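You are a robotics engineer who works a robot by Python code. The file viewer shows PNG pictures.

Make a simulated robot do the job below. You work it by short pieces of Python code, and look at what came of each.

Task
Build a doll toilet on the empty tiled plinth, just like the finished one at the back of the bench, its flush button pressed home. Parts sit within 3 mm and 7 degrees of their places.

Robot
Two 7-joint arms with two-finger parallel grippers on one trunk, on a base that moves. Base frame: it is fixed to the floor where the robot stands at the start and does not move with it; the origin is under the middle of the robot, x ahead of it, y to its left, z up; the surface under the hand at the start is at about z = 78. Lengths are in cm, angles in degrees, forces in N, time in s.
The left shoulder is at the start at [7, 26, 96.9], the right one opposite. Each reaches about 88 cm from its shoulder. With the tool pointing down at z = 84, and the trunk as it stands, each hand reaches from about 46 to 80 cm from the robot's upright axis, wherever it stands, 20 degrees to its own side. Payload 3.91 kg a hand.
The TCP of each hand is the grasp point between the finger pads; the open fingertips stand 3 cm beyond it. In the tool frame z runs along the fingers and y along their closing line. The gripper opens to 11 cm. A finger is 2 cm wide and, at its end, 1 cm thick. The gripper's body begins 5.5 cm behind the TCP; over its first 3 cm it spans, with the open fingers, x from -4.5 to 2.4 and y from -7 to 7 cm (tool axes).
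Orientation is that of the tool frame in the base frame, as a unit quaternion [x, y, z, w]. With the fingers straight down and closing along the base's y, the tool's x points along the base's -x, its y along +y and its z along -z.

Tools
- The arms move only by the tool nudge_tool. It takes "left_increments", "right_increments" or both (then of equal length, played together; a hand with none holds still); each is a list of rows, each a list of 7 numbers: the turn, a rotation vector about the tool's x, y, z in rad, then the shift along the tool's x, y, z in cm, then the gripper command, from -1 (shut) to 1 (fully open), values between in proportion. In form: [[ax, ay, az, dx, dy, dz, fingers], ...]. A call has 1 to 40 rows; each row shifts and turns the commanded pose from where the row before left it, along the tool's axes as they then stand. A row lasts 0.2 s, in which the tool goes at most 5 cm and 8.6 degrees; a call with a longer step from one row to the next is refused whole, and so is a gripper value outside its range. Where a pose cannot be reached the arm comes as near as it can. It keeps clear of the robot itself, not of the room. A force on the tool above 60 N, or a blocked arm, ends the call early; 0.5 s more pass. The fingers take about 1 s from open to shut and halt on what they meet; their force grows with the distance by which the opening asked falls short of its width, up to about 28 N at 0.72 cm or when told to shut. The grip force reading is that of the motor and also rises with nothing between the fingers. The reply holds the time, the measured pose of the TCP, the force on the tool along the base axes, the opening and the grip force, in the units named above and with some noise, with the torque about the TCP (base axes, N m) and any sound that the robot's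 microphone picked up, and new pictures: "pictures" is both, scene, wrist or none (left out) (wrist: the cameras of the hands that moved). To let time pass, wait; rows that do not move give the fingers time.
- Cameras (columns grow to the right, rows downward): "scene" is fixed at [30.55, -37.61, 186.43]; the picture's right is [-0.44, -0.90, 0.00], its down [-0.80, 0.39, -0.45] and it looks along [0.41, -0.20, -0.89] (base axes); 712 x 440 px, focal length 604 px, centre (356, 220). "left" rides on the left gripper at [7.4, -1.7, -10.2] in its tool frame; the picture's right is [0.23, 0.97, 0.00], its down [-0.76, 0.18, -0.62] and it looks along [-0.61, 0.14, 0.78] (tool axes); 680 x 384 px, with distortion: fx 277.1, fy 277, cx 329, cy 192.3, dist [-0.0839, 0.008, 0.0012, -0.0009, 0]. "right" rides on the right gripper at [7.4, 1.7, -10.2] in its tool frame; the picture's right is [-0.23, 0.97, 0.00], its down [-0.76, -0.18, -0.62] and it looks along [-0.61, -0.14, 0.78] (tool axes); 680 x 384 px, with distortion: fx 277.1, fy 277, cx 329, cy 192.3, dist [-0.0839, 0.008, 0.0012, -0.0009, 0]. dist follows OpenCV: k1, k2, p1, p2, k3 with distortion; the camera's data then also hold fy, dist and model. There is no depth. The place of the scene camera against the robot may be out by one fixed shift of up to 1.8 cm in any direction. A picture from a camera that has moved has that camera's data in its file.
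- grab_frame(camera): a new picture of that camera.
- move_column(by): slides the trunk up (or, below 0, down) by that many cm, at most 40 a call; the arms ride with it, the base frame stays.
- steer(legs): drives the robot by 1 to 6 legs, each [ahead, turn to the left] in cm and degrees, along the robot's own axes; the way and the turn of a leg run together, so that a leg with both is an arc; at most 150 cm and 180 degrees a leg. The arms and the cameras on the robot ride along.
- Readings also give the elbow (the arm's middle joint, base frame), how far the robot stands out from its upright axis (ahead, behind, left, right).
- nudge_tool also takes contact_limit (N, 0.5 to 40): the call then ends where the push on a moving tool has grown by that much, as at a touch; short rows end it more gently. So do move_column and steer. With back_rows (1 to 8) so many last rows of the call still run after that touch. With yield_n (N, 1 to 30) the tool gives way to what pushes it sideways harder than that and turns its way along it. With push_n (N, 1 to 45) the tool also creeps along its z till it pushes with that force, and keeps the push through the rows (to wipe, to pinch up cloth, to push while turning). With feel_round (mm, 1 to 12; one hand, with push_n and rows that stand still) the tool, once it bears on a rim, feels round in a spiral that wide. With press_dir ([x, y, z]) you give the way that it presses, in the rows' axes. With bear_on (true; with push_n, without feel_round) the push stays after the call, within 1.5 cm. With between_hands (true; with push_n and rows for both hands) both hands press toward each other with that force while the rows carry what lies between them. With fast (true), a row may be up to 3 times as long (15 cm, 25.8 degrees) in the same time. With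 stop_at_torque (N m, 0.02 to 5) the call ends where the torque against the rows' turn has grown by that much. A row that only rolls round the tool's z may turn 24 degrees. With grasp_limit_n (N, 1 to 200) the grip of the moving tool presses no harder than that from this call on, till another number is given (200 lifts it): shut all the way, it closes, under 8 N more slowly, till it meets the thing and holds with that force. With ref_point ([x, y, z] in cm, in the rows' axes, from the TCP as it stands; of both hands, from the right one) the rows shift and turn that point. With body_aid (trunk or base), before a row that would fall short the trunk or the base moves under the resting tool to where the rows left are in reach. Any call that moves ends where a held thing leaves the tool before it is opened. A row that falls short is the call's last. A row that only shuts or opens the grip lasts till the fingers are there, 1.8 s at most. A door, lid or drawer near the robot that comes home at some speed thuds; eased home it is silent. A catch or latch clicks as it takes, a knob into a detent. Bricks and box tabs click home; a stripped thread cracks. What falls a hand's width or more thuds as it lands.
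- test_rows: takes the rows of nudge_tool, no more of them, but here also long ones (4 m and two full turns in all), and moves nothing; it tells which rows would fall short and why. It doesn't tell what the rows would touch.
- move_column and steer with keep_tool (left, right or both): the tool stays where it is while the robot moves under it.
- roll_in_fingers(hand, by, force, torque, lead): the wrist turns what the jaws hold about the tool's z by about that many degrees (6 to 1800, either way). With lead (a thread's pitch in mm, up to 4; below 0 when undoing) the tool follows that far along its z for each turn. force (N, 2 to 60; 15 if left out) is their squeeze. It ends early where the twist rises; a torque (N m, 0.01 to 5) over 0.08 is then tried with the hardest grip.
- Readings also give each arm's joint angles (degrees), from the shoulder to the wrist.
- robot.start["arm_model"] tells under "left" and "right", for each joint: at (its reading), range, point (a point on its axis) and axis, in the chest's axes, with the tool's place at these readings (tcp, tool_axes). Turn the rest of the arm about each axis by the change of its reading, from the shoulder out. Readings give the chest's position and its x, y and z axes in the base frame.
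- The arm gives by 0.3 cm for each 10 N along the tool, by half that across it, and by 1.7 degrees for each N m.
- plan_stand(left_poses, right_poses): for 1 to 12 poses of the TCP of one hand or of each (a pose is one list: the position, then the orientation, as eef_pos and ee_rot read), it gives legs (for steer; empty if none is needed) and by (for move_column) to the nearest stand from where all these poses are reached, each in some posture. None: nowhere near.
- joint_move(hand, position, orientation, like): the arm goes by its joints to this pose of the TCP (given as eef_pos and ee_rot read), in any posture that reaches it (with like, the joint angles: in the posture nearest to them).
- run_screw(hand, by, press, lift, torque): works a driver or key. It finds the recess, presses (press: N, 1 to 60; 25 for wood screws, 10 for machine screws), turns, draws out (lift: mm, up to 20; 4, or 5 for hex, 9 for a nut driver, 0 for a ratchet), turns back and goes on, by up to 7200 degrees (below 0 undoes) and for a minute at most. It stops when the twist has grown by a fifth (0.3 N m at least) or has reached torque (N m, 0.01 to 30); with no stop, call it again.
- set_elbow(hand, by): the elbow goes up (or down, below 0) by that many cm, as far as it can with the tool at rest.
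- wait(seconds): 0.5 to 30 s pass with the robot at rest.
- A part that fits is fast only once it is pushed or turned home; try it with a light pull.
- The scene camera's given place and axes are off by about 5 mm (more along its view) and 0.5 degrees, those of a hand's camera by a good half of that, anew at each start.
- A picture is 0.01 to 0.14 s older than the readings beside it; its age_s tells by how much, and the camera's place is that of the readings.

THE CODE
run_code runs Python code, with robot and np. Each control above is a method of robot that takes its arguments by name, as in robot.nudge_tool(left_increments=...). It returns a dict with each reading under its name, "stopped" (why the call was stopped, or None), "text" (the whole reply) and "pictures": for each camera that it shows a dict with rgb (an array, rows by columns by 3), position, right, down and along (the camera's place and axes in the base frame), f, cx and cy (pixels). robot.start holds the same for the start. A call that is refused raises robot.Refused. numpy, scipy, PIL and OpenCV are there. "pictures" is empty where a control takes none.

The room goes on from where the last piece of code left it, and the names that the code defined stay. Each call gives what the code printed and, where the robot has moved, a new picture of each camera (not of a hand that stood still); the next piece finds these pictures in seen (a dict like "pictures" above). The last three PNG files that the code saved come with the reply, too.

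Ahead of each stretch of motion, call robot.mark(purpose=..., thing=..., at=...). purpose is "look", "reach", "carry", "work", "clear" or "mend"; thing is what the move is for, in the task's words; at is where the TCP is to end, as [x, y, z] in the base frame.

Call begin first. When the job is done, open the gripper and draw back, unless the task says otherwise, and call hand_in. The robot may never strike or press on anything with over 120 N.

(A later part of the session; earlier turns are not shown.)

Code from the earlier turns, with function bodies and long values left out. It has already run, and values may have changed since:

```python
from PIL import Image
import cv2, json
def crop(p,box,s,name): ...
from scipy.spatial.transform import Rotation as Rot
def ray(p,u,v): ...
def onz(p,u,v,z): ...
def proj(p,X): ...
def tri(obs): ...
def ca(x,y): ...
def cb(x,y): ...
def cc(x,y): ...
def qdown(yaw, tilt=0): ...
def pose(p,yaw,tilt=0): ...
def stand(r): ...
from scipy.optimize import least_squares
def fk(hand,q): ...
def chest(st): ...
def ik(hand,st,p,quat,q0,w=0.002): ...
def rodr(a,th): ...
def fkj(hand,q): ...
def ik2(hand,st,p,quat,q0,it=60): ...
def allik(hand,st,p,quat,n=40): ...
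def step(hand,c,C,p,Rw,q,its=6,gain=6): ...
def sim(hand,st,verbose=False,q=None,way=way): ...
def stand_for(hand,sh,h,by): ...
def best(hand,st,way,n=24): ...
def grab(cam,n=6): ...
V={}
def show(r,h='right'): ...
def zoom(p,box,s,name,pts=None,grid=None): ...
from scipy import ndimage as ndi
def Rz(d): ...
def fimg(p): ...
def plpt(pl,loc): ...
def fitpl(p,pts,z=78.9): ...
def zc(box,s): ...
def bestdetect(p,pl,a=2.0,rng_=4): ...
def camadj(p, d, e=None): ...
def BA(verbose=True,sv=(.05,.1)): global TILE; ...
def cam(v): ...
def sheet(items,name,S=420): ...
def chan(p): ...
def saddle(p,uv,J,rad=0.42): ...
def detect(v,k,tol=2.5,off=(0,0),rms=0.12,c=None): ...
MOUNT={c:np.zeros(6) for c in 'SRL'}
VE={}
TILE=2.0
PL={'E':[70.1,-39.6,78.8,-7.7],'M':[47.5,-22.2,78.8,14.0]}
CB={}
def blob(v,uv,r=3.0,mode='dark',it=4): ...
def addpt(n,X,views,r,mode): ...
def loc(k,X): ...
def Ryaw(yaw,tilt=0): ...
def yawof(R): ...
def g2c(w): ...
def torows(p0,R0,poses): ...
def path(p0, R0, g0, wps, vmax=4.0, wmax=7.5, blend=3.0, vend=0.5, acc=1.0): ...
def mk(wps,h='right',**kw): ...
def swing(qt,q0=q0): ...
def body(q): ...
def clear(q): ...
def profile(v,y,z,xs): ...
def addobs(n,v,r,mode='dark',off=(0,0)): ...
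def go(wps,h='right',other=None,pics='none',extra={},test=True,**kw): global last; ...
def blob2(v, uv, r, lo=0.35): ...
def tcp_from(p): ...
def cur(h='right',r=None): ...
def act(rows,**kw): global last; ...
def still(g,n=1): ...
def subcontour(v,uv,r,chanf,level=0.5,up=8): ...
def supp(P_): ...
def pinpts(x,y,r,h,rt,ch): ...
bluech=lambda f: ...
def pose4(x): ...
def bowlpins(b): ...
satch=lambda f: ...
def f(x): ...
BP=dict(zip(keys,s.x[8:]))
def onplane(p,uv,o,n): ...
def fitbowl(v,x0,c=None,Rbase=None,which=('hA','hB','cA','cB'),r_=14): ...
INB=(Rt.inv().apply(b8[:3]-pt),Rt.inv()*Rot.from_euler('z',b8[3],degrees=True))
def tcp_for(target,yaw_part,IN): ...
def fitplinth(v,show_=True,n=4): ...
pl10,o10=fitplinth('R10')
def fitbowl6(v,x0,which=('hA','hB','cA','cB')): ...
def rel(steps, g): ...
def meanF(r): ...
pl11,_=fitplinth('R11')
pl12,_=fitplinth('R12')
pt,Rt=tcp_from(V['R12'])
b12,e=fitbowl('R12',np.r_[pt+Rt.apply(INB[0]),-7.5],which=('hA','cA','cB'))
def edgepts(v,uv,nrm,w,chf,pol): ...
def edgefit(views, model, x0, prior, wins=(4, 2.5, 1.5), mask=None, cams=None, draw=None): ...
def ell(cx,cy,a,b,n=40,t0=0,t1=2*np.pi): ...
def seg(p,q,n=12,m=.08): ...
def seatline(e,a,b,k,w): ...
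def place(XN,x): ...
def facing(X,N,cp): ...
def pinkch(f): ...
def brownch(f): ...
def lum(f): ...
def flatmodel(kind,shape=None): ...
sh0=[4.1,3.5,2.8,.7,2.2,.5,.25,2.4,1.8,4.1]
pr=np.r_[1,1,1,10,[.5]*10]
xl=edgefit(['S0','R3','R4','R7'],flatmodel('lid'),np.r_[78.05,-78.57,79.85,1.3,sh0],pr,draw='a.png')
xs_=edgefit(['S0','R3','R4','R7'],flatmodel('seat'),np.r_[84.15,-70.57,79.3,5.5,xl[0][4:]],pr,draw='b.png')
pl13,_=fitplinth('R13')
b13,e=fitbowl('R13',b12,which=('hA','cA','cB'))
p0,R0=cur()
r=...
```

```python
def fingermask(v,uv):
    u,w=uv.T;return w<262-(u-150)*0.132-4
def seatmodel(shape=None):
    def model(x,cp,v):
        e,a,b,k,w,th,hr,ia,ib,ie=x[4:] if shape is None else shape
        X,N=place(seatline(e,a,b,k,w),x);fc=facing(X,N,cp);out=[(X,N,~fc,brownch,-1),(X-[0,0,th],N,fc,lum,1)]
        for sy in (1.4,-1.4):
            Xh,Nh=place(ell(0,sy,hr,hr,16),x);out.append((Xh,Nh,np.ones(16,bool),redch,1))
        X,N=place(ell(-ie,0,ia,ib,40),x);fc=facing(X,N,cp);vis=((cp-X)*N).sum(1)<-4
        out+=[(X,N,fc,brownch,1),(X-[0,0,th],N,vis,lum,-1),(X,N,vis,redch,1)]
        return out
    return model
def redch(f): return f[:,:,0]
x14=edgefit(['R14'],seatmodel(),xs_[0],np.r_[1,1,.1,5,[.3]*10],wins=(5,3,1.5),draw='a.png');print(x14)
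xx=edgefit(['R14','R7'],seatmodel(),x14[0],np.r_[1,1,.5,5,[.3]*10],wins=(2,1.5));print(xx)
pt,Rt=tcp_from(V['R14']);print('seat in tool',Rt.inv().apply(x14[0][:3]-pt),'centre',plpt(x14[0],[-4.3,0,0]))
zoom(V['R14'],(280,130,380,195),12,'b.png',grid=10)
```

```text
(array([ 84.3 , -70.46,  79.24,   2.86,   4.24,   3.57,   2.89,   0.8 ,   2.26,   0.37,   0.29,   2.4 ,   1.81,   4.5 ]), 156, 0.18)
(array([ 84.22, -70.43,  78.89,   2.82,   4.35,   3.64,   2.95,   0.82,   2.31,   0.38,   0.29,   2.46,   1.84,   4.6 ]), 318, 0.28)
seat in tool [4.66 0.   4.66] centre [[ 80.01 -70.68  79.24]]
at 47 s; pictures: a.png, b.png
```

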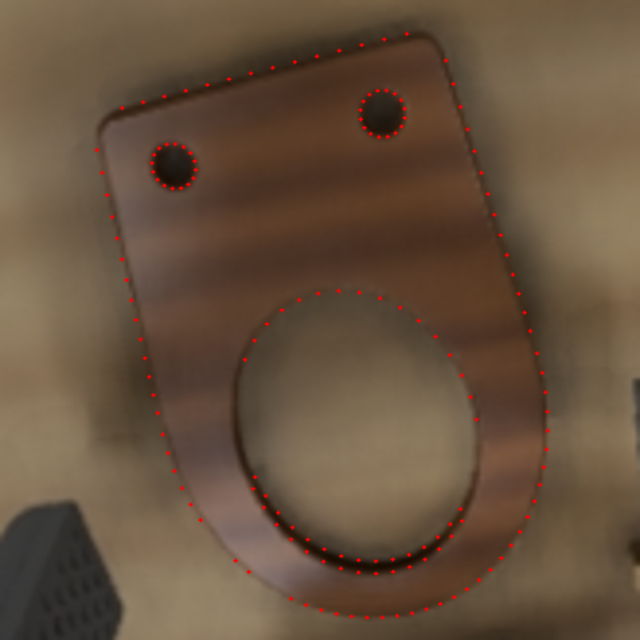

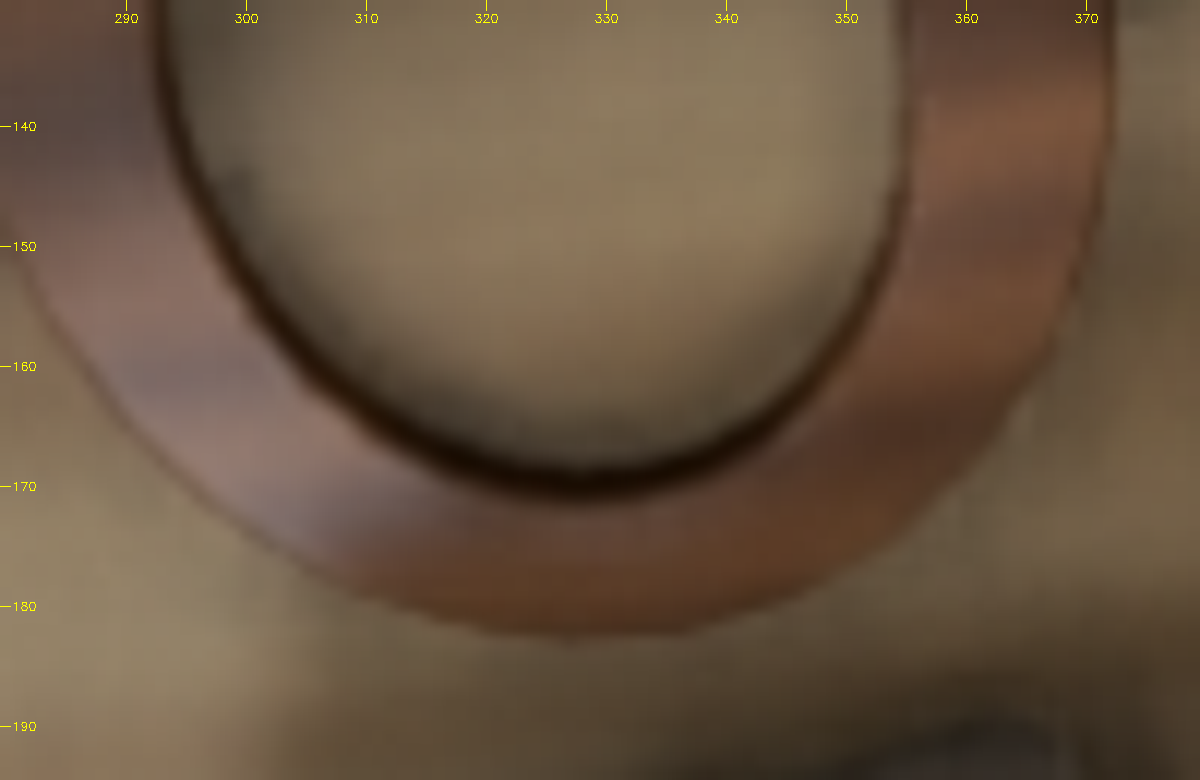

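```python
SEAT=x14[0][4:].copy()
p0,R0=cur();d=np.array([80.02-p0[0],-70.68-p0[1],0]);g=g2c(7.0)
steps=[(d*.5+[0,0,-.5],0),(d+[0,0,-1.0],-.1),(d+[0,0,-1.4],-.1),(d+[0,0,-1.7],-.1)]+[(d+[0,0,-z_],-.1) for z_ in np.arange(1.82,2.7,.12)]
r=act(rel(steps,g),contact_limit=3)
```

```text
rows 12 TCP [ 80.01 -70.78  81.89] yaw 182.95 z-axis [ 0.05 -0.05]
stopped: stopped in row 10 (right hand): the force on the tool changed by as much as was asked; the commanded pose now lies on the row's line, as far along as the tool got | t 49.7
   eef_pos [79.96, -70.68, 81.68]
   ee_rot [1.0, 0.027, 0.001, 0.001]
   contact_force [-0.5, 0.5, -0.1]
   moment [0.01, 0.03, 0.0]
   grip_width 7.02
   finger_force 0.1
   joint angles [98.4, 52.8, -123.4, 94.2, -63.1, 3.0, -36.3]
   elbow [64.79, -85.9, 118.71]
   ["right joints allow a turn about the tool's z of: [210.0, -140.0]", 'robot x, y, heading: [19.21, -42.44, 16.1]', "stopped in row 10 (right hand): the force on the tool changed by as much as was asked; the commanded pose now lies on the row's line, as far along as the tool got"]
at 50 s; pictures: scene, right
```

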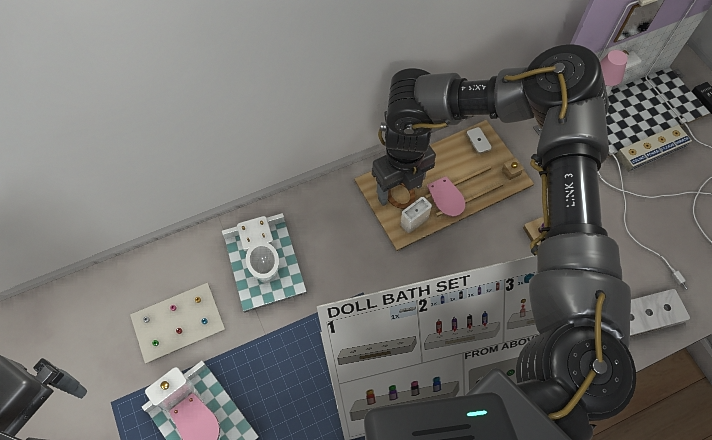

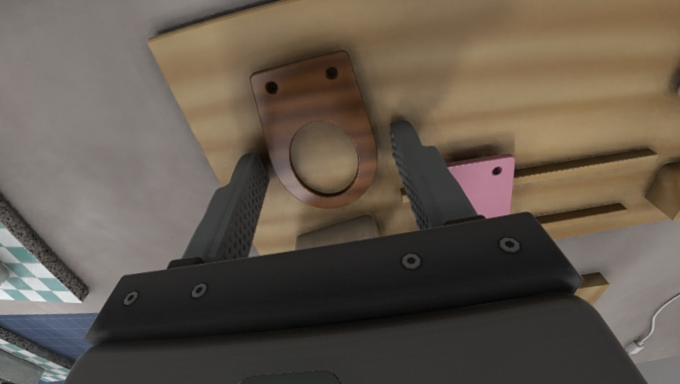

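```python
V['R15']=grab('right',3)
r=act(still(-1)+still(-1,2))
V['R16']=grab('right',5)
def inhandmask(v,uv):
    u,w=uv.T;return (w<255-(u-150)*0.132)&~((w>118)&(w<200)&((u<285)|(u>368)))
def fitseat(v,x0,draw=None,prz=.3,mask=inhandmask,wins=(5,3,1.5)): return edgefit([v],seatmodel(SEAT),x0,np.r_[1,1,prz,5],wins=wins,draw=draw,mask=mask)
x15=fitseat('R15',x14[0][:4]);x16=fitseat('R16',x15[0],'a.png');print(x15,x16)
for v,x in [('R15',x15),('R16',x16)]:
    pt,Rt=tcp_from(V[v]);print('seat in tool',Rt.inv().apply(x[0][:3]-pt),x[0][3]+180-yawof(Rt))
```

```text
rows 3 TCP [ 80.04 -70.78  81.9 ] yaw 182.98 z-axis [ 0.05 -0.04]
stopped: None | t 50.8
   eef_pos [79.99, -70.68, 81.69]
   ee_rot [1.0, 0.027, 0.001, 0.001]
   contact_force [-0.4, -0.1, 0.9]
   moment [0.01, -0.01, 0.03]
   grip_width 5.69
   finger_force 27.5
   joint angles [98.4, 52.8, -123.4, 94.2, -63.1, 3.1, -36.3]
   elbow [64.79, -85.9, 118.71]
   ["right joints allow a turn about the tool's z of: [210.0, -140.0]", 'robot x, y, heading: [19.22, -42.44, 16.1]']
(array([ 84.28, -70.49,  79.31,   2.73]), 127, 0.22) (array([ 84.33, -70.59,  79.33,   3.04]), 127, 0.2)
seat in tool [ 4.28 -0.07  2.59] -0.22522044031839528
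seat in tool [4.29 0.03 2.58] 0.06699306565906227
at 51 s; pictures: scene, right, a.png
```

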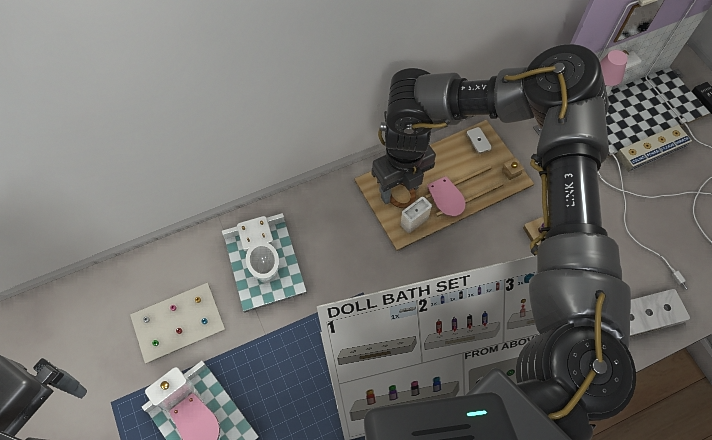

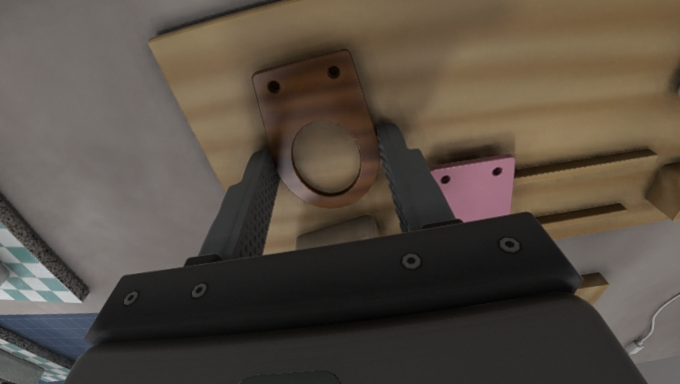

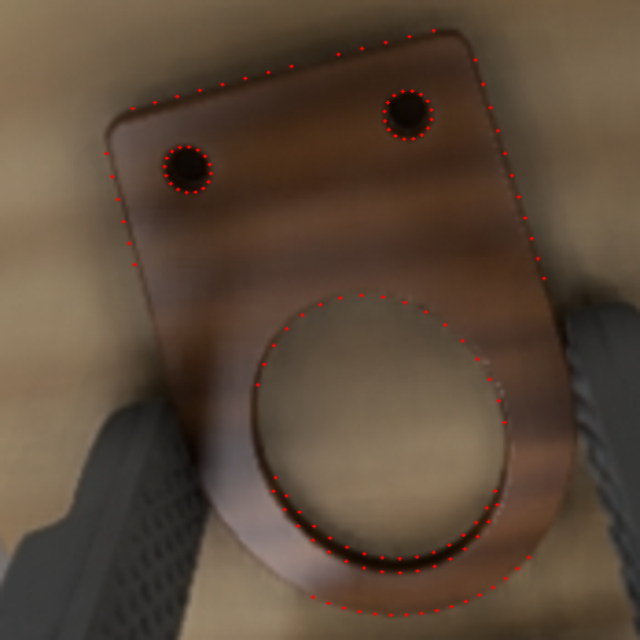

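```python
def inhand(v,x):
    pt,Rt=tcp_from(V[v]);return Rt.inv().apply(x[:3]-pt),Rt.inv()*Rot.from_euler('z',x[3],degrees=True)
INS=inhand('R16',x16[0])
BOWL=(np.array(b12)+np.array(b13))/2;print(BOWL)
pT,RT=tcp_for(BOWL[:3]+[0,0,.4],BOWL[3],INS);print(pT,yawof(RT))
p0,R0=cur()
robot.mark(purpose='carry',thing='toilet seat',at=[float(x) for x in pT])
wps=[(p0+[0,0,7],R0,-1),(p0+[-.3,5,10.8],Ryaw(181),-1),(pT+[0,-4,3.8],RT,-1),(pT+[0,0,3.2],RT,-1),(pT+[0,0,2.0],RT,-1)]
r=act(mk(wps,vmax=3.0,blend=1.5,acc=.5)+still(-1,1))
V['R17']=grab('right',5);zoom(V['R17'],(200,0,460,240),4,'a.png',grid=10)
```

```text
[ 79.74 -40.79  86.05  -7.79]
[ 75.49 -40.18  89.02] 172.14617354089535
rows 19 TCP [ 75.65 -39.96  90.94] yaw 172.16 z-axis [ 0.25 -0.05]
stopped: None | t 54.8
   eef_pos [75.44, -39.96, 90.92]
   ee_rot [0.998, -0.069, 0.002, 0.001]
   contact_force [0.4, -1.1, -0.2]
   moment [0.01, -0.03, -0.02]
   grip_width 5.69
   finger_force 27.6
   joint angles [103.6, 15.4, -112.7, 93.1, -70.4, 11.8, 11.1]
   elbow [70.33, -62.03, 124.69]
   ["right joints allow a turn about the tool's z of: [160.0, -190.0]", 'robot x, y, heading: [19.21, -42.44, 16.1]']
at 55 s; pictures: scene, right, a.png
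```

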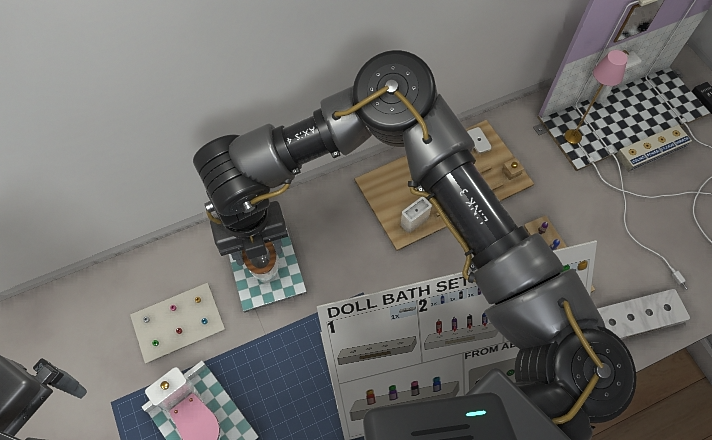

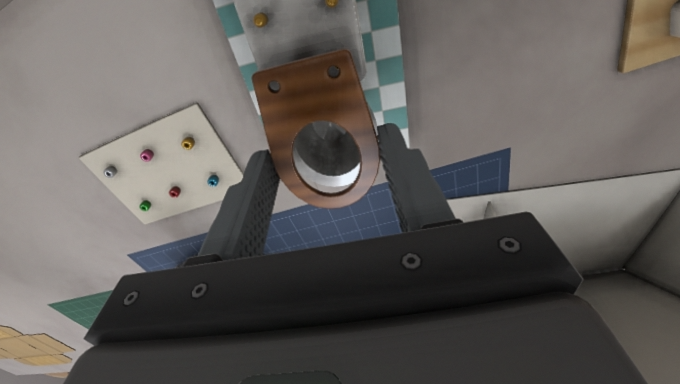

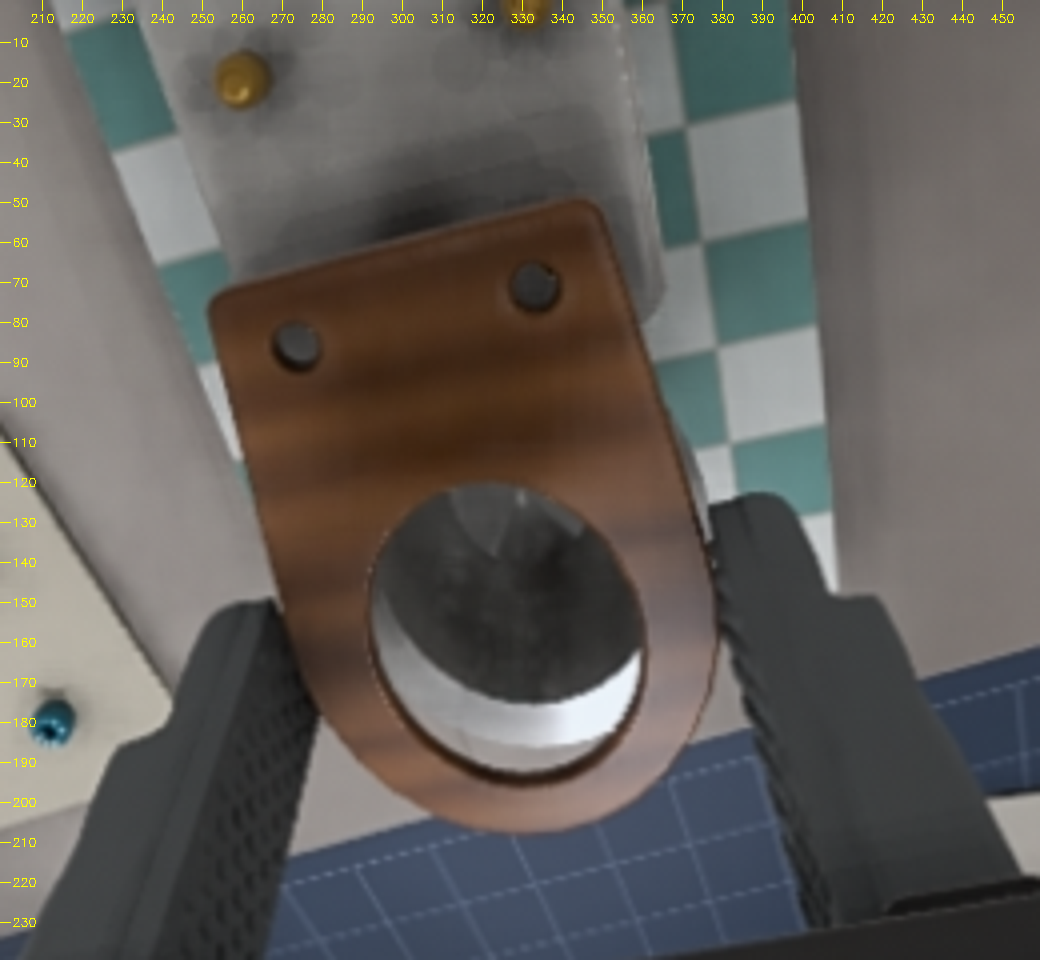

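```python
PLE=(pl11+pl12+pl13)/3;print(PLE)
def relocate(v,pinsel=(),r_=12):
    _,o=fitplinth(v,False);c=cam(v);L=plpt(PLE,np.array([[i*2.,j*2.,0] for i,j in o]));U=np.array(list(o.values()))
    pins={n:plpt(BOWL,p) for n,p in bowlpins(BP).items()}
    su={n:subcontour(v,proj(c,pins[n].mean(0))[0],r_,satch,.42) for n in pinsel}
    def f(x):
        cc_=camadj(c,x);return np.concatenate([(proj(cc_,L)-U).ravel()/.2]+[(supp(proj(cc_,pins[n]))-supp(su[n]))/.5 for n in su]+[x/[.15,.15,.15,.15,.15,.15]])
    s=least_squares(f,np.zeros(6),loss='soft_l1');cc_=camadj(c,s.x);print('relocate',v,len(o),s.x,'rms',np.sqrt(((proj(cc_,L)-U)**2).mean()).round(2),[np.abs(supp(proj(cc_,pins[n]))-supp(su[n])).max().round(2) for n in su]);return cc_
c17=relocate('R17',['cA'])
pt,Rt=tcp_from(V['R17']);x0=np.r_[pt+Rt.apply(INS[0]),yawof(Rt)-180]
x17=edgefit(['R17'],seatmodel(SEAT),x0,np.r_[1,1,.05,5],wins=(4,2,1.5),mask=inhandmask,cams={'R17':c17});print(x17,x0)
def holes(v,uvs,r=8.5): return np.array([blob(v,uv,r,'red') for uv in uvs])
h16=holes('R16',[(273.5,87),(334,72)]);h17=holes('R17',[(273.5,86),(333.5,71.5)]);print(h16,h17)
zt=x0[2]+(c17['position'][2]-cam('R17')['position'][2])
H=np.array([onz(c17,*uv,zt) for uv in h16]);print(H,np.linalg.norm(H[0]-H[1]))
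err=(H.mean(0)-BOWL[:3]);print('hole mid - pin mid',err,'yaw',np.degrees(np.arctan2(-(H[0]-H[1])[0],(H[0]-H[1])[1]))-BOWL[3], 'edge fit',x17[0]-BOWL)
```

```text
[ 69.78 -39.43  79.44  -7.71]
relocate R17 4 [ 0.02  0.05  0.09 -0.04 -0.01  0.01] rms 0.05 [0.54]
(array([ 79.75, -40.56,  88.27,  -7.89]), 131, 0.62) [ 79.9  -40.58  88.38  -7.84]
[[273.2   86.16]
 [333.37  71.86]] [[272.06  89.64]
 [334.07  73.13]]
[[ 80.02 -39.17  88.33]
 [ 79.61 -41.94  88.33]] 2.8042118812871295
hole mid - pin mid [0.08 0.24 2.28] yaw -0.5471712548334189 edge fit [ 0.01  0.23  2.22 -0.1 ]
at 55 s; pictures: none, as the robot has not moved
```

```python
d=np.array([-.07,-.23,0])
r=act(rel([(d*.7+[0,0,-.25],.2),(d+[0,0,-.55],.3)],-1)+still(-1),contact_limit=3)
V['R18']=grab('right',5);c18=relocate('R18',['cA'])
def holeerr(v,c,uvs,IN):
    pt,Rt=tcp_from(V[v]);zt=(pt+Rt.apply(IN[0]))[2]+c['position'][2]-cam(v)['position'][2]
    H=np.array([onz(c,*uv,zt) for uv in uvs]);e=H.mean(0)-BOWL[:3];yw=np.degrees(np.arctan2(-(H[0]-H[1])[0],(H[0]-H[1])[1]))-BOWL[3];print('hole mid - pin mid',e,'yaw',round(yw,2));return e,yw
holeerr('R18',c18,h16,INS)
zoom(V['R18'],(240,30,370,110),9,'a.png',pts=np.vstack([h16,proj(c18,plpt(BOWL,[[0,1.4,1.2],[0,-1.4,1.2]]))]),grid=10)
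```

```text
rows 3 TCP [ 75.44 -40.24  90.3 ] yaw 172.04 z-axis [0.21 0.1 ]
stopped: None | t 55.7
   eef_pos [75.39, -40.3, 90.33]
   ee_rot [0.998, -0.069, 0.002, 0.001]
   contact_force [0.6, -0.1, 0.0]
   moment [-0.01, 0.01, -0.02]
   grip_width 5.69
   finger_force 28.0
   joint angles [103.1, 15.9, -112.9, 93.7, -70.0, 11.0, 11.3]
   elbow [70.6, -62.44, 124.11]
   ["right joints allow a turn about the tool's z of: [160.0, -190.0]", 'robot x, y, heading: [19.22, -42.44, 16.1]']
relocate R18 4 [ 0.03  0.03 -0.01  0.09  0.05 -0.04] rms 0.06 [0.32]
hole mid - pin mid [-0.04 -0.1   1.71] yaw -0.57
at 56 s; pictures: scene, right, a.png
```

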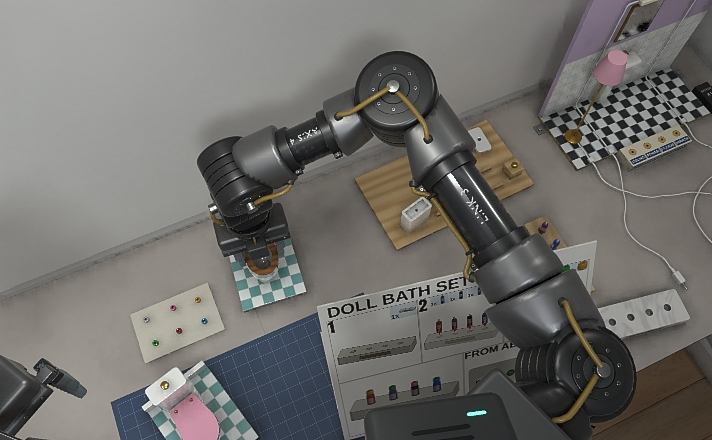

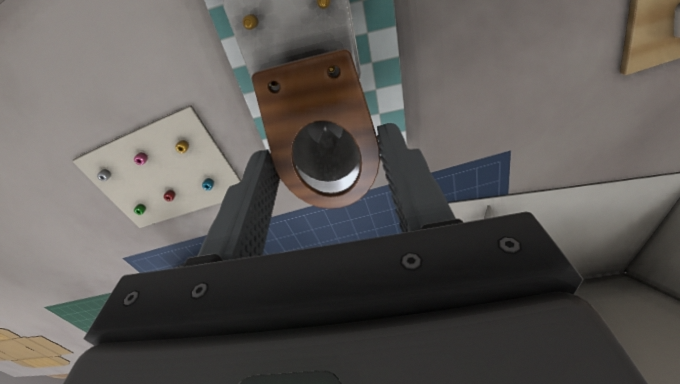

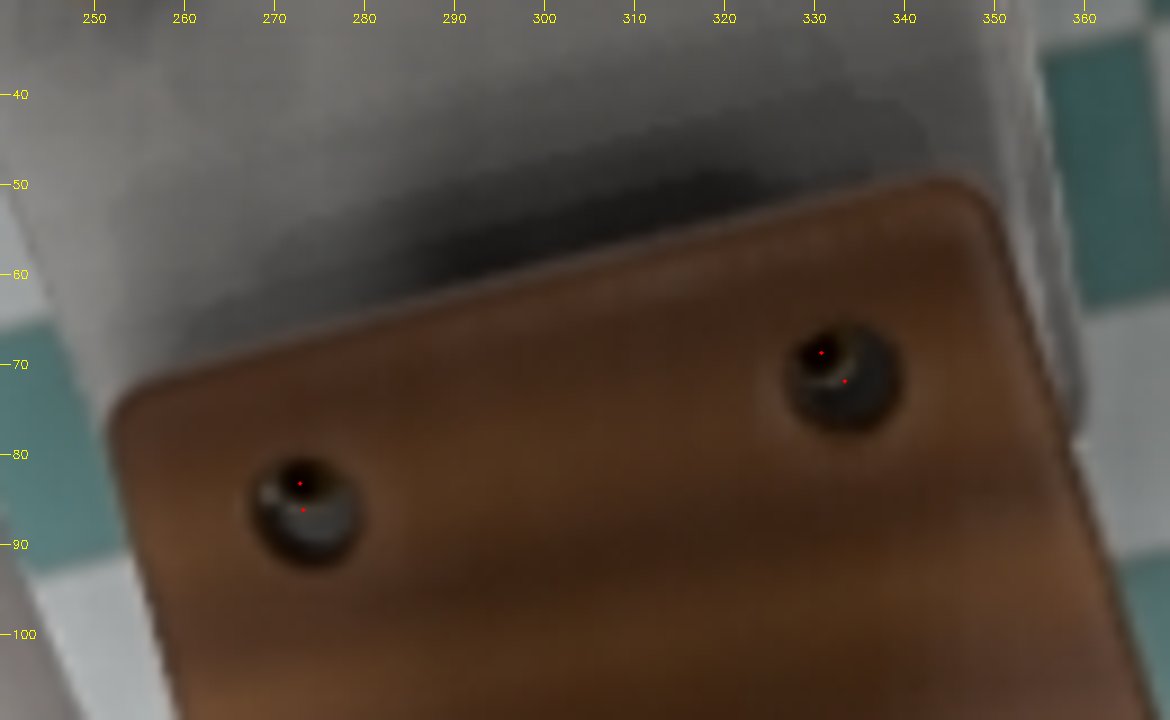

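```python
d=np.array([.03,.06,0])
r=act(rel([(d+[0,0,-z_],.3) for z_ in [.15,.35,.6,.85,1.05,1.2,1.33,1.46,1.59,1.72,1.85]],-1),contact_limit=3.5)
V['R19']=grab('right',5);c19=relocate('R19',['cA'])
holeerr('R19',c19,h16,INS)
zoom(V['R19'],(220,0,420,220),5,'a.png',pts=np.vstack([h16]),grid=10)
```

```text
rows 11 TCP [ 75.5  -40.25  88.97] yaw 172.63 z-axis [0.21 0.  ]
stopped: stopped in row 9 (right hand): the force on the tool changed by as much as was asked; the commanded pose now lies on the row's line, as far along as the tool got | t 58.1
   eef_pos [75.46, -40.29, 89.04]
   ee_rot [0.998, -0.065, 0.003, 0.0]
   contact_force [0.3, 2.2, -0.4]
   moment [0.0, 0.01, 0.05]
   grip_width 5.69
   finger_force 28.3
   joint angles [101.7, 15.7, -113.4, 93.1, -69.3, 9.8, 10.4]
   elbow [70.67, -62.38, 123.09]
   ["right joints allow a turn about the tool's z of: [160.0, -190.0]", 'robot x, y, heading: [19.21, -42.44, 16.1]', "stopped in row 9 (right hand): the force on the tool changed by as much as was asked; the commanded pose now lies on the row's line, as far along as the tool got"]
relocate R19 3 [ 0.01  0.03 -0.04 -0.1  -0.01  0.05] rms 0.02 [0.35]
hole mid - pin mid [ 0.01 -0.04  0.41] yaw -0.1
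at 58 s; pictures: scene, right, a.png
```

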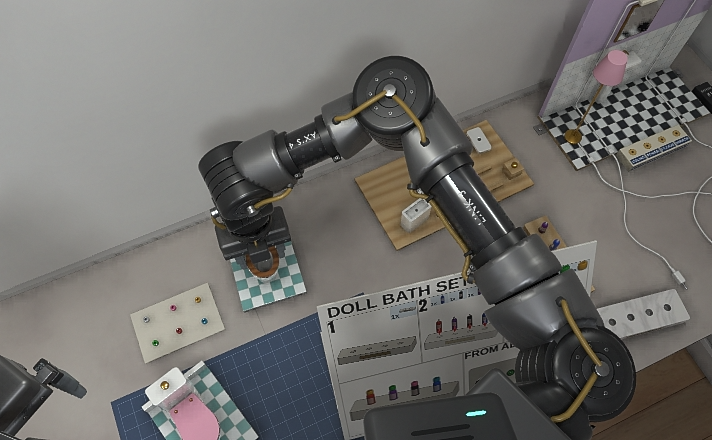

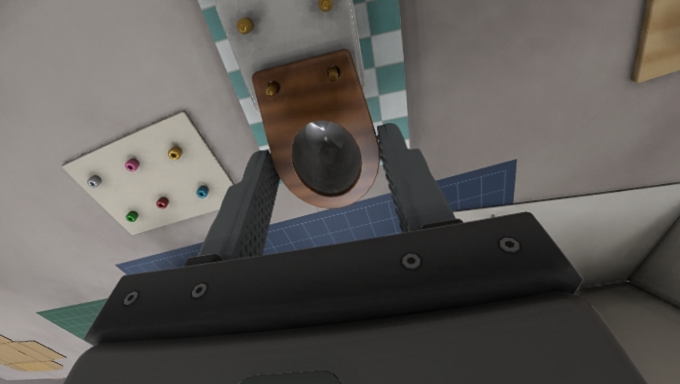

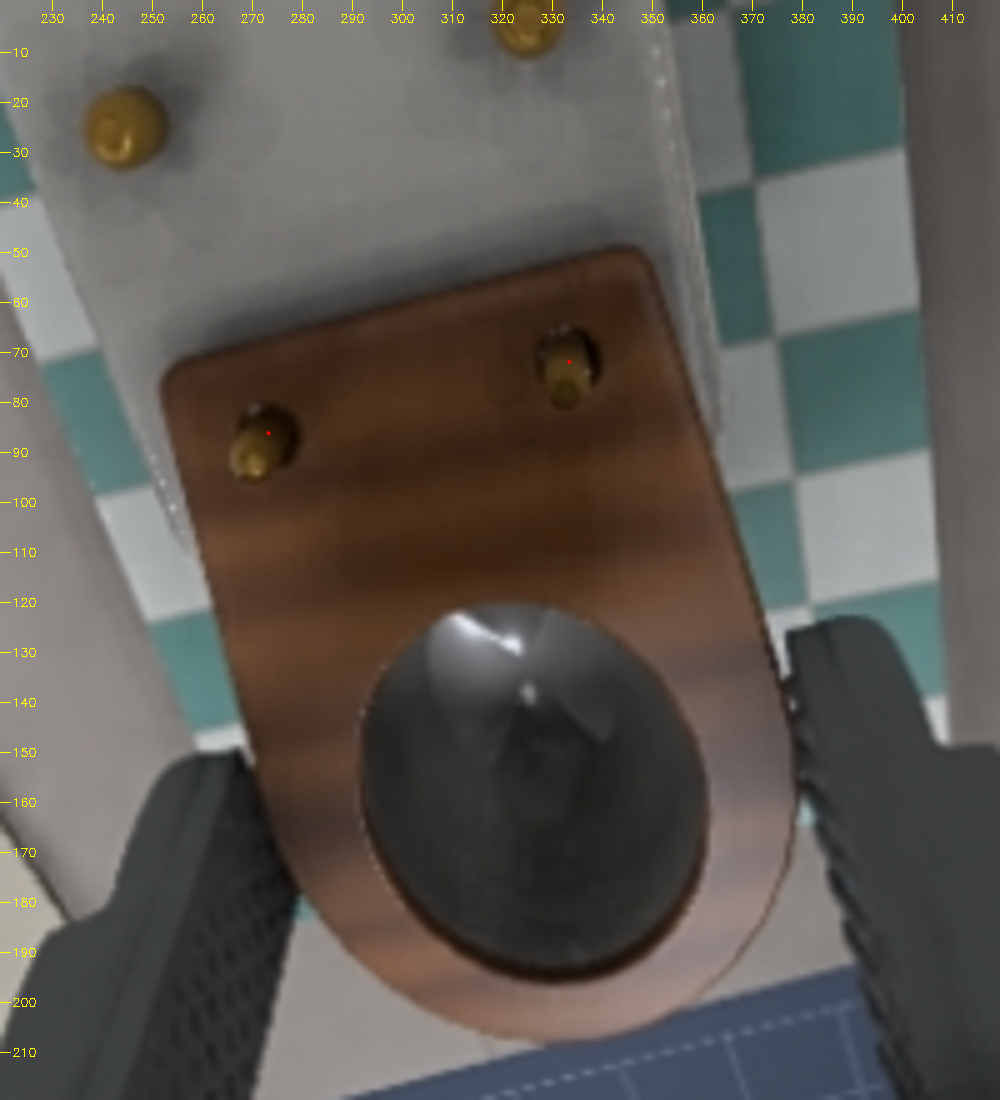

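```python
def rrect(hx,hy,r,n=10):
    parts=[seg((hx,-hy+r),(hx,hy-r),n),ell(hx-r,hy-r,r,r,3,.3,1.27),seg((hx-r,hy),(-hx+r,hy),n//2+1),ell(-hx+r,hy-r,r,r,3,1.87,2.84),seg((-hx,hy-r),(-hx,-hy+r),n),ell(-hx+r,-hy+r,r,r,3,3.44,4.41),seg((-hx+r,-hy),(hx-r,-hy),n//2+1),ell(hx-r,-hy+r,r,r,3,5.01,5.98)]
    return np.vstack([p for p,_ in parts]),np.vstack([n_ for _,n_ in parts])
def cistmodel(shape=None):
    def model(x,cp,v):
        hx,hy,r_,ix,iy,dep,hr=x[4:] if shape is None else shape
        X,N=place(rrect(hx,hy,r_),x);out=[(X,N,np.ones(len(X),bool),lum,-1)]
        X,N=place(rrect(ix,iy,.05),x);out.append((X,N,np.ones(len(X),bool),lum,1))
        X,N=place(ell(0,0,hr,hr,16),x);out.append((X-[0,0,dep],N,np.ones(16,bool),lum,1));return out
    return model
xc=edgefit(['S0','R3','R7'],cistmodel(),np.r_[73.25,-70.6,83.7,12,1.4,2.8,.4,1.0,2.35,.6,.27],np.r_[1,1,1,10,[.4]*7],draw='a.png');print(xc)
print('corners',plpt(xc[0],[[sx*xc[0][4],sy*xc[0][5],0] for sx in(1,-1) for sy in (1,-1)]))
z=zc((130,0),3);pt,Rt=tcp_from(V['R7'])
for n,uv in dict(tipin=(597,408),tipout=(655,412),steplow=(670,482),stepout=(690,485),mid=(712,620),top=(728,703)).items():
    print(n,Rt.inv().apply(onplane(cam('R7'),z(*uv),pt+Rt.apply([1,0,0]),Rt.apply([1,0,0]))-pt))
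z=zc((220,10),6)
for uv in [(450,168),(450,316),(748,175),(745,323)]:print('rail',onz(cam('R3'),*z(*uv),79.4))
zoom(V['R14'],(385,110,530,240),8,'b.png',grid=10)
```

```text
(array([ 73.25, -70.52,  83.74,  13.52,   1.41,   2.81,   0.53,   0.96,   2.3 ,   0.5 ,   0.27]), 294, 0.18)
corners [[ 73.96 -67.46  83.74]
 [ 75.27 -72.92  83.74]
 [ 71.22 -68.12  83.74]
 [ 72.53 -73.58  83.74]]
tipin [1.   0.46 3.36]
tipout [1.   1.48 2.75]
steplow [1.   1.57 0.43]
stepout [1.   1.85 0.25]
mid [ 1.    1.84 -2.75]
top [ 1.    1.86 -4.09]
rail [ 72.53 -84.22  79.4 ]
rail [ 76.93 -84.29  79.4 ]
rail [ 72.29 -75.07  79.4 ]
rail [ 76.69 -74.82  79.4 ]
at 58 s; pictures: a.png, b.png
```

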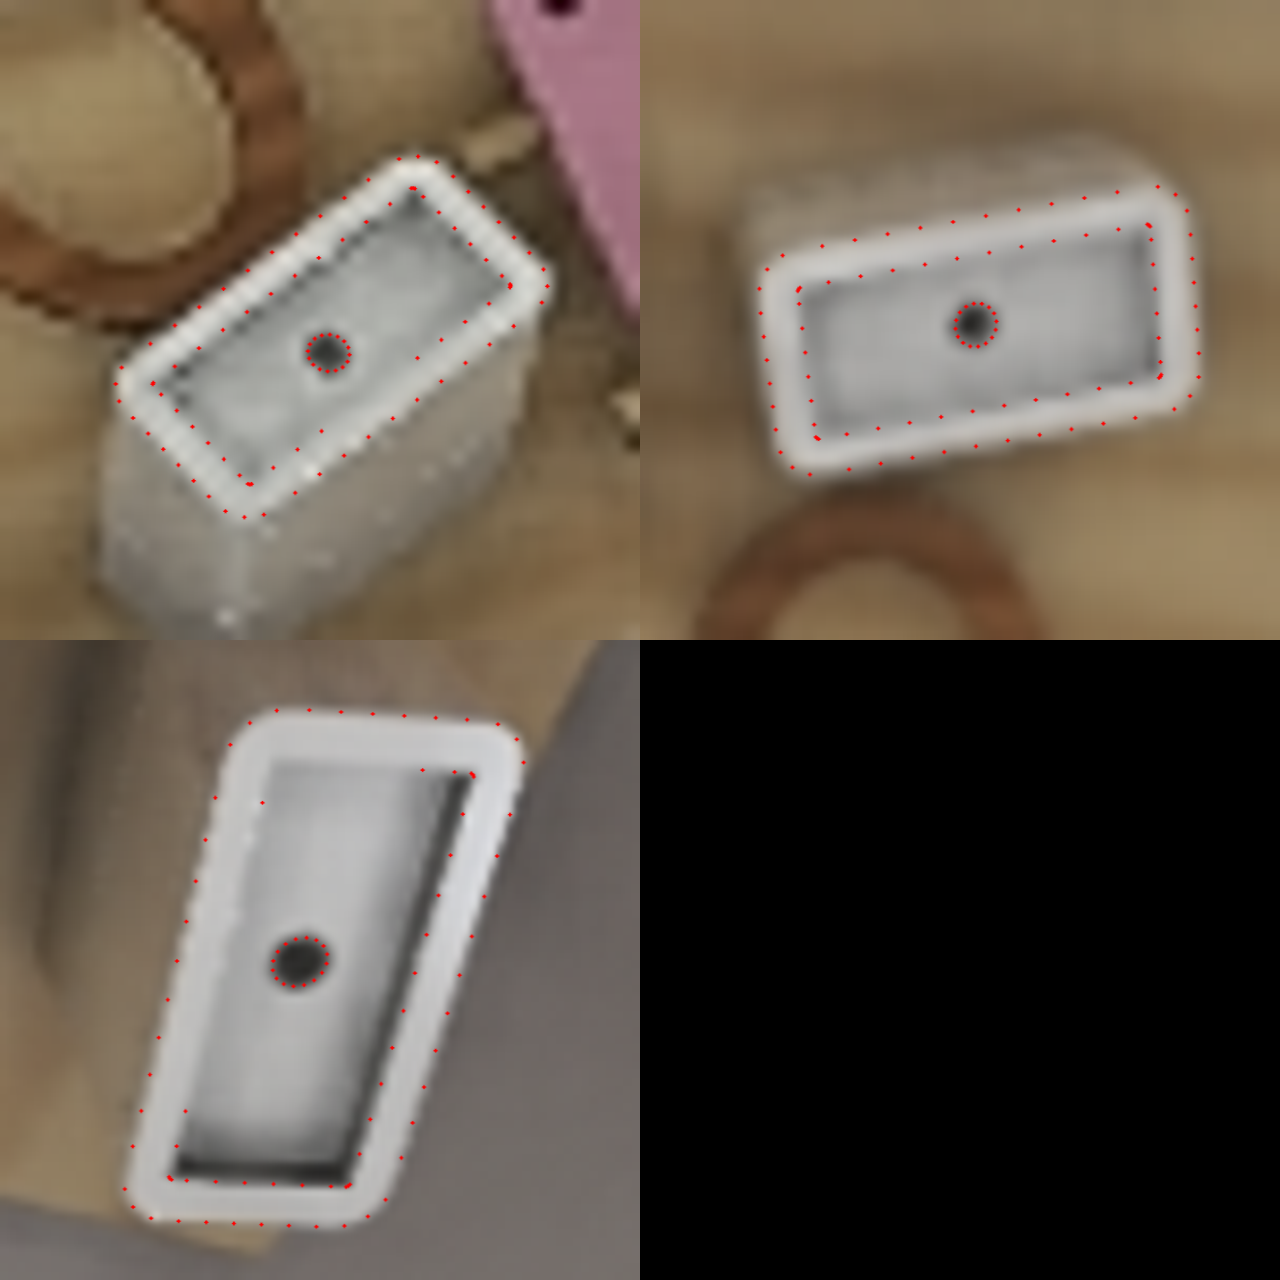

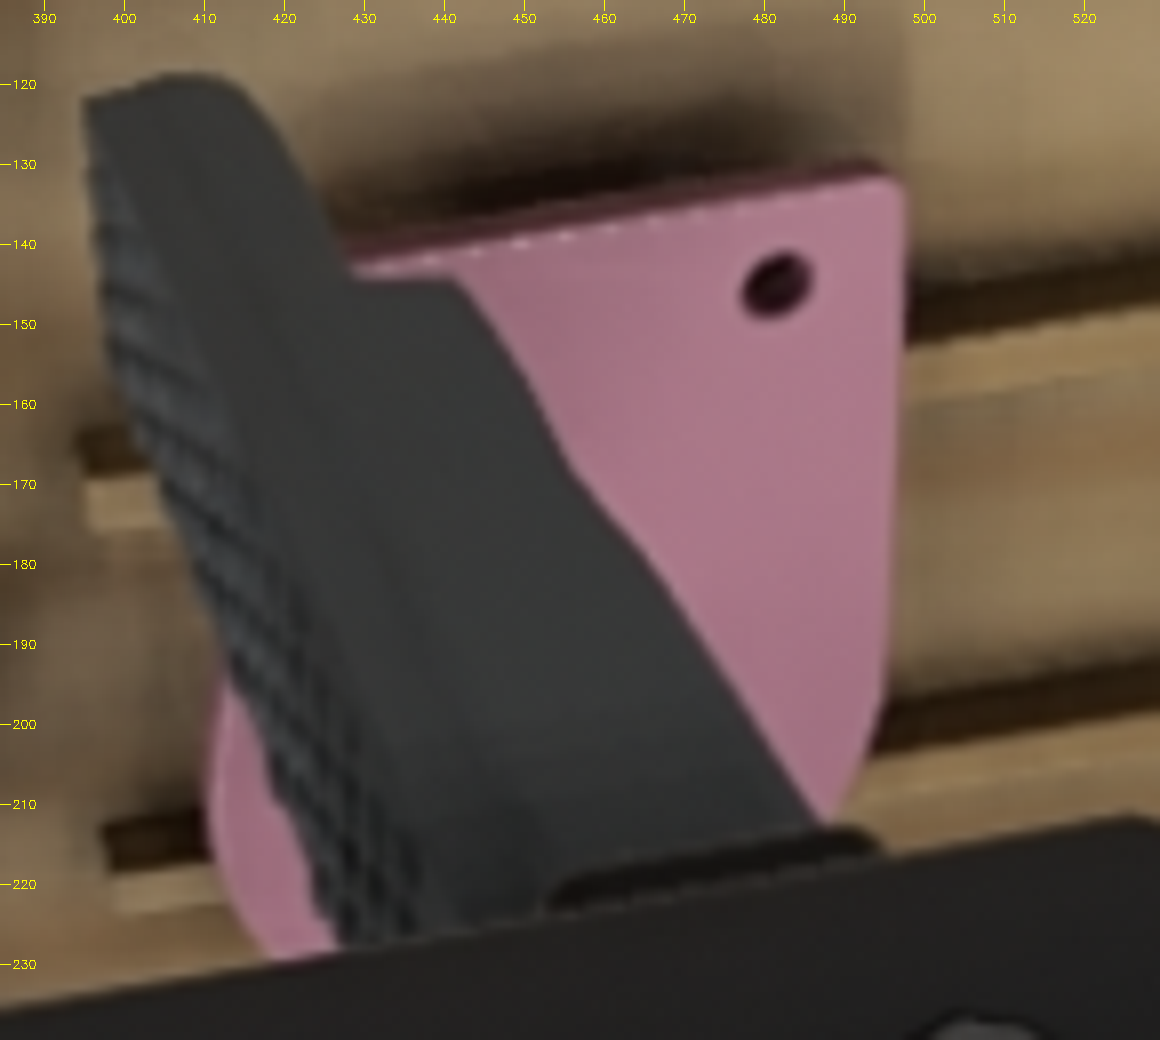

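```python
robot.mark(purpose='clear',thing='toilet seat',at=[75.5,-40.25,92])
g=g2c(6.5)
r=act(still(g))
V['R20']=grab('right',3)
p0,R0=cur()
robot.mark(purpose='reach',thing='pink seat lid',at=[74.1,-78.65,82.3])
r=act(mk([(p0+[0,0,3.2],R0,g),([74.3,-70,92],Ryaw(180),g),([74.1,-78.65,90.5],Ryaw(181.4),g),([74.1,-78.65,87.6],Ryaw(181.4),g)],vmax=3.8,blend=1.5)+still(g))
V['R21']=grab('right',5);zoom(V['R21'],(200,0,480,250),4,'a.png',grid=10)
```

```text
rows 1 TCP [ 75.52 -40.25  88.95] yaw 172.64 z-axis [ 0.21 -0.  ]
stopped: None | t 58.8
   eef_pos [75.47, -40.28, 89.02]
   ee_rot [0.998, -0.065, 0.003, 0.0]
   contact_force [0.1, -0.2, 0.2]
   moment [0.03, -0.01, 0.04]
   grip_width 6.49
   finger_force 0.2
   joint angles [101.6, 15.6, -113.4, 93.0, -69.3, 9.8, 10.4]
   elbow [70.33, -62.2, 123.19]
   ["right joints allow a turn about the tool's z of: [160.0, -190.0]", 'robot x, y, heading: [19.21, -42.44, 16.1]']
rows 16 TCP [ 74.08 -78.7   87.89] yaw 181.05 z-axis [-0.35 -0.11]
stopped: None | t 62.2
   eef_pos [73.93, -78.69, 87.77]
   ee_rot [1.0, 0.009, -0.003, 0.002]
   contact_force [-0.2, -0.2, 0.2]
   moment [-0.03, 0.01, -0.01]
   grip_width 6.49
   finger_force 0.0
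   joint angles [111.6, 69.0, -125.2, 107.9, -73.9, 2.8, -38.2]
   elbow [57.44, -94.15, 120.98]
   ["right joints allow a turn about the tool's z of: [210.0, -130.0]", 'robot x, y, heading: [19.21, -42.44, 16.1]']
at 62 s; pictures: scene, right, a.png
```

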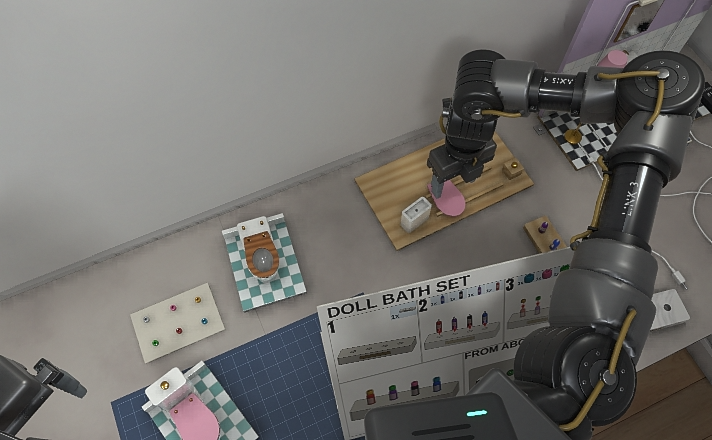

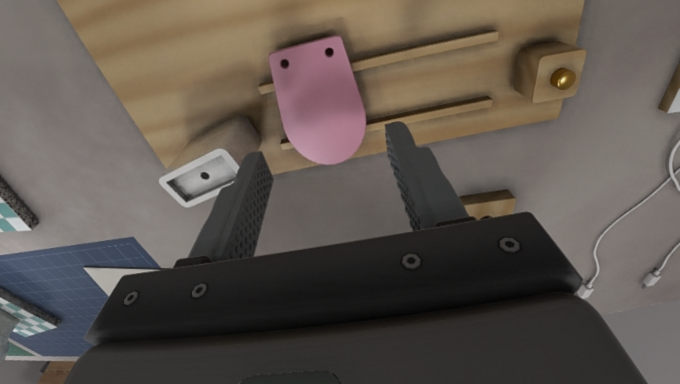

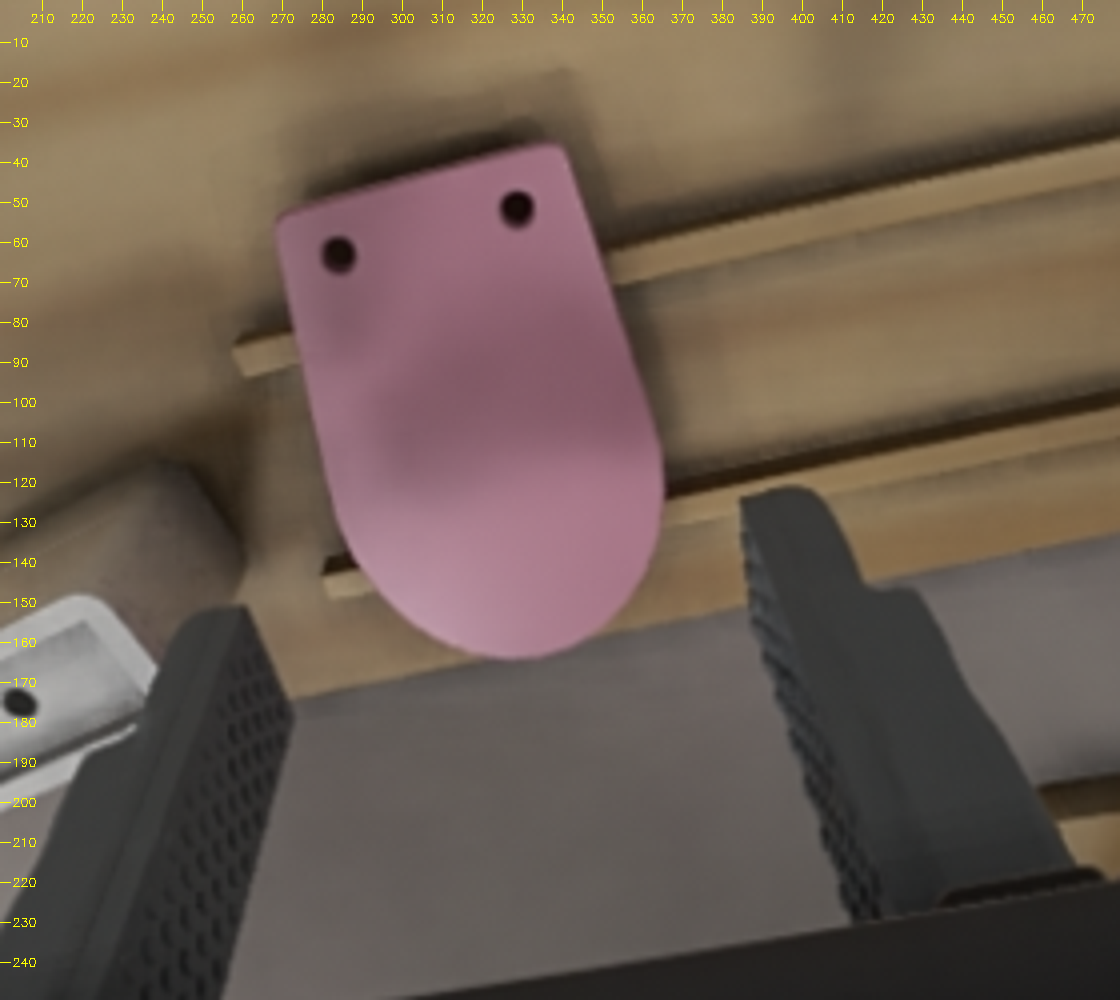

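```python
def lidmodel(shape=None):
    def model(x,cp,v):
        e,a,b,k,w,hr=x[4:] if shape is None else shape
        X,N=place(seatline(e,a,b,k,w),x);out=[(X,N,np.ones(len(X),bool),redblue,-1)]
        for sy in (1.4,-1.4):
            Xh,Nh=place(ell(0,sy,hr,hr,16),x);out.append((Xh,Nh,np.ones(16,bool),redblue,1))
        return out
    return model
def redblue(f): return (f[:,:,0]+f[:,:,2])/2
x21=edgefit(['R21'],lidmodel(),np.r_[78.1,-78.5,79.9,1.4,4.24,3.55,2.85,.8,2.22,.27],np.r_[1,1,.15,5,.2,.2,.01,.2,.2,.2],draw='a.png');print(x21)
LID=x21[0][4:].copy();pt,Rt=tcp_from(V['R21']);print('lid centre in tool',Rt.inv().apply(plpt(x21[0],[-LID[0],0,0])[0]-pt),plpt(x21[0],[-LID[0],0,0]),'tcp',pt)
CIST=xc[0][4:].copy()
m21=lambda v,uv:(uv[:,1]<172+(240-uv[:,0])*1.0)&(uv[:,0]<235)
c21=edgefit(['R21'],cistmodel(CIST),xc[0][:4],np.r_[1,1,.1,3],mask=m21,draw='b.png');print(c21)
X,_=place(rrect(*CIST[:3]),c21[0]);T=Rt.inv().apply(X-pt);print('cistern nearest y in tool for |x|<1.3',T[np.abs(T[:,0])<1.3][:,1].max())
z=zc((200,0),4)
for uv in [(78,765),(130,738),(20,880)]:print('left finger outer',Rt.inv().apply(onplane(cam('R21'),z(*uv),pt+Rt.apply([1,0,0]),Rt.apply([1,0,0]))-pt))
```

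```text
(array([ 78.21, -78.46,  80.14,   1.28,   4.26,   3.56,   2.85,   0.83,   2.22,   0.26]), 113, 0.18)
lid centre in tool [-0.07 -0.16  7.76] [[ 73.96 -78.55  80.14]] tcp [ 74.08 -78.7   87.89]
(array([ 73.35, -70.42,  83.79,  13.33]), 83, 0.19)
cistern nearest y in tool for |x|<1.3 -5.351848043087122
left finger outer [ 1.   -4.86 -0.01]
left finger outer [ 1.   -4.29  0.34]
left finger outer [ 1.   -4.88 -1.95]
at 62 s; pictures: a.png, b.png
```

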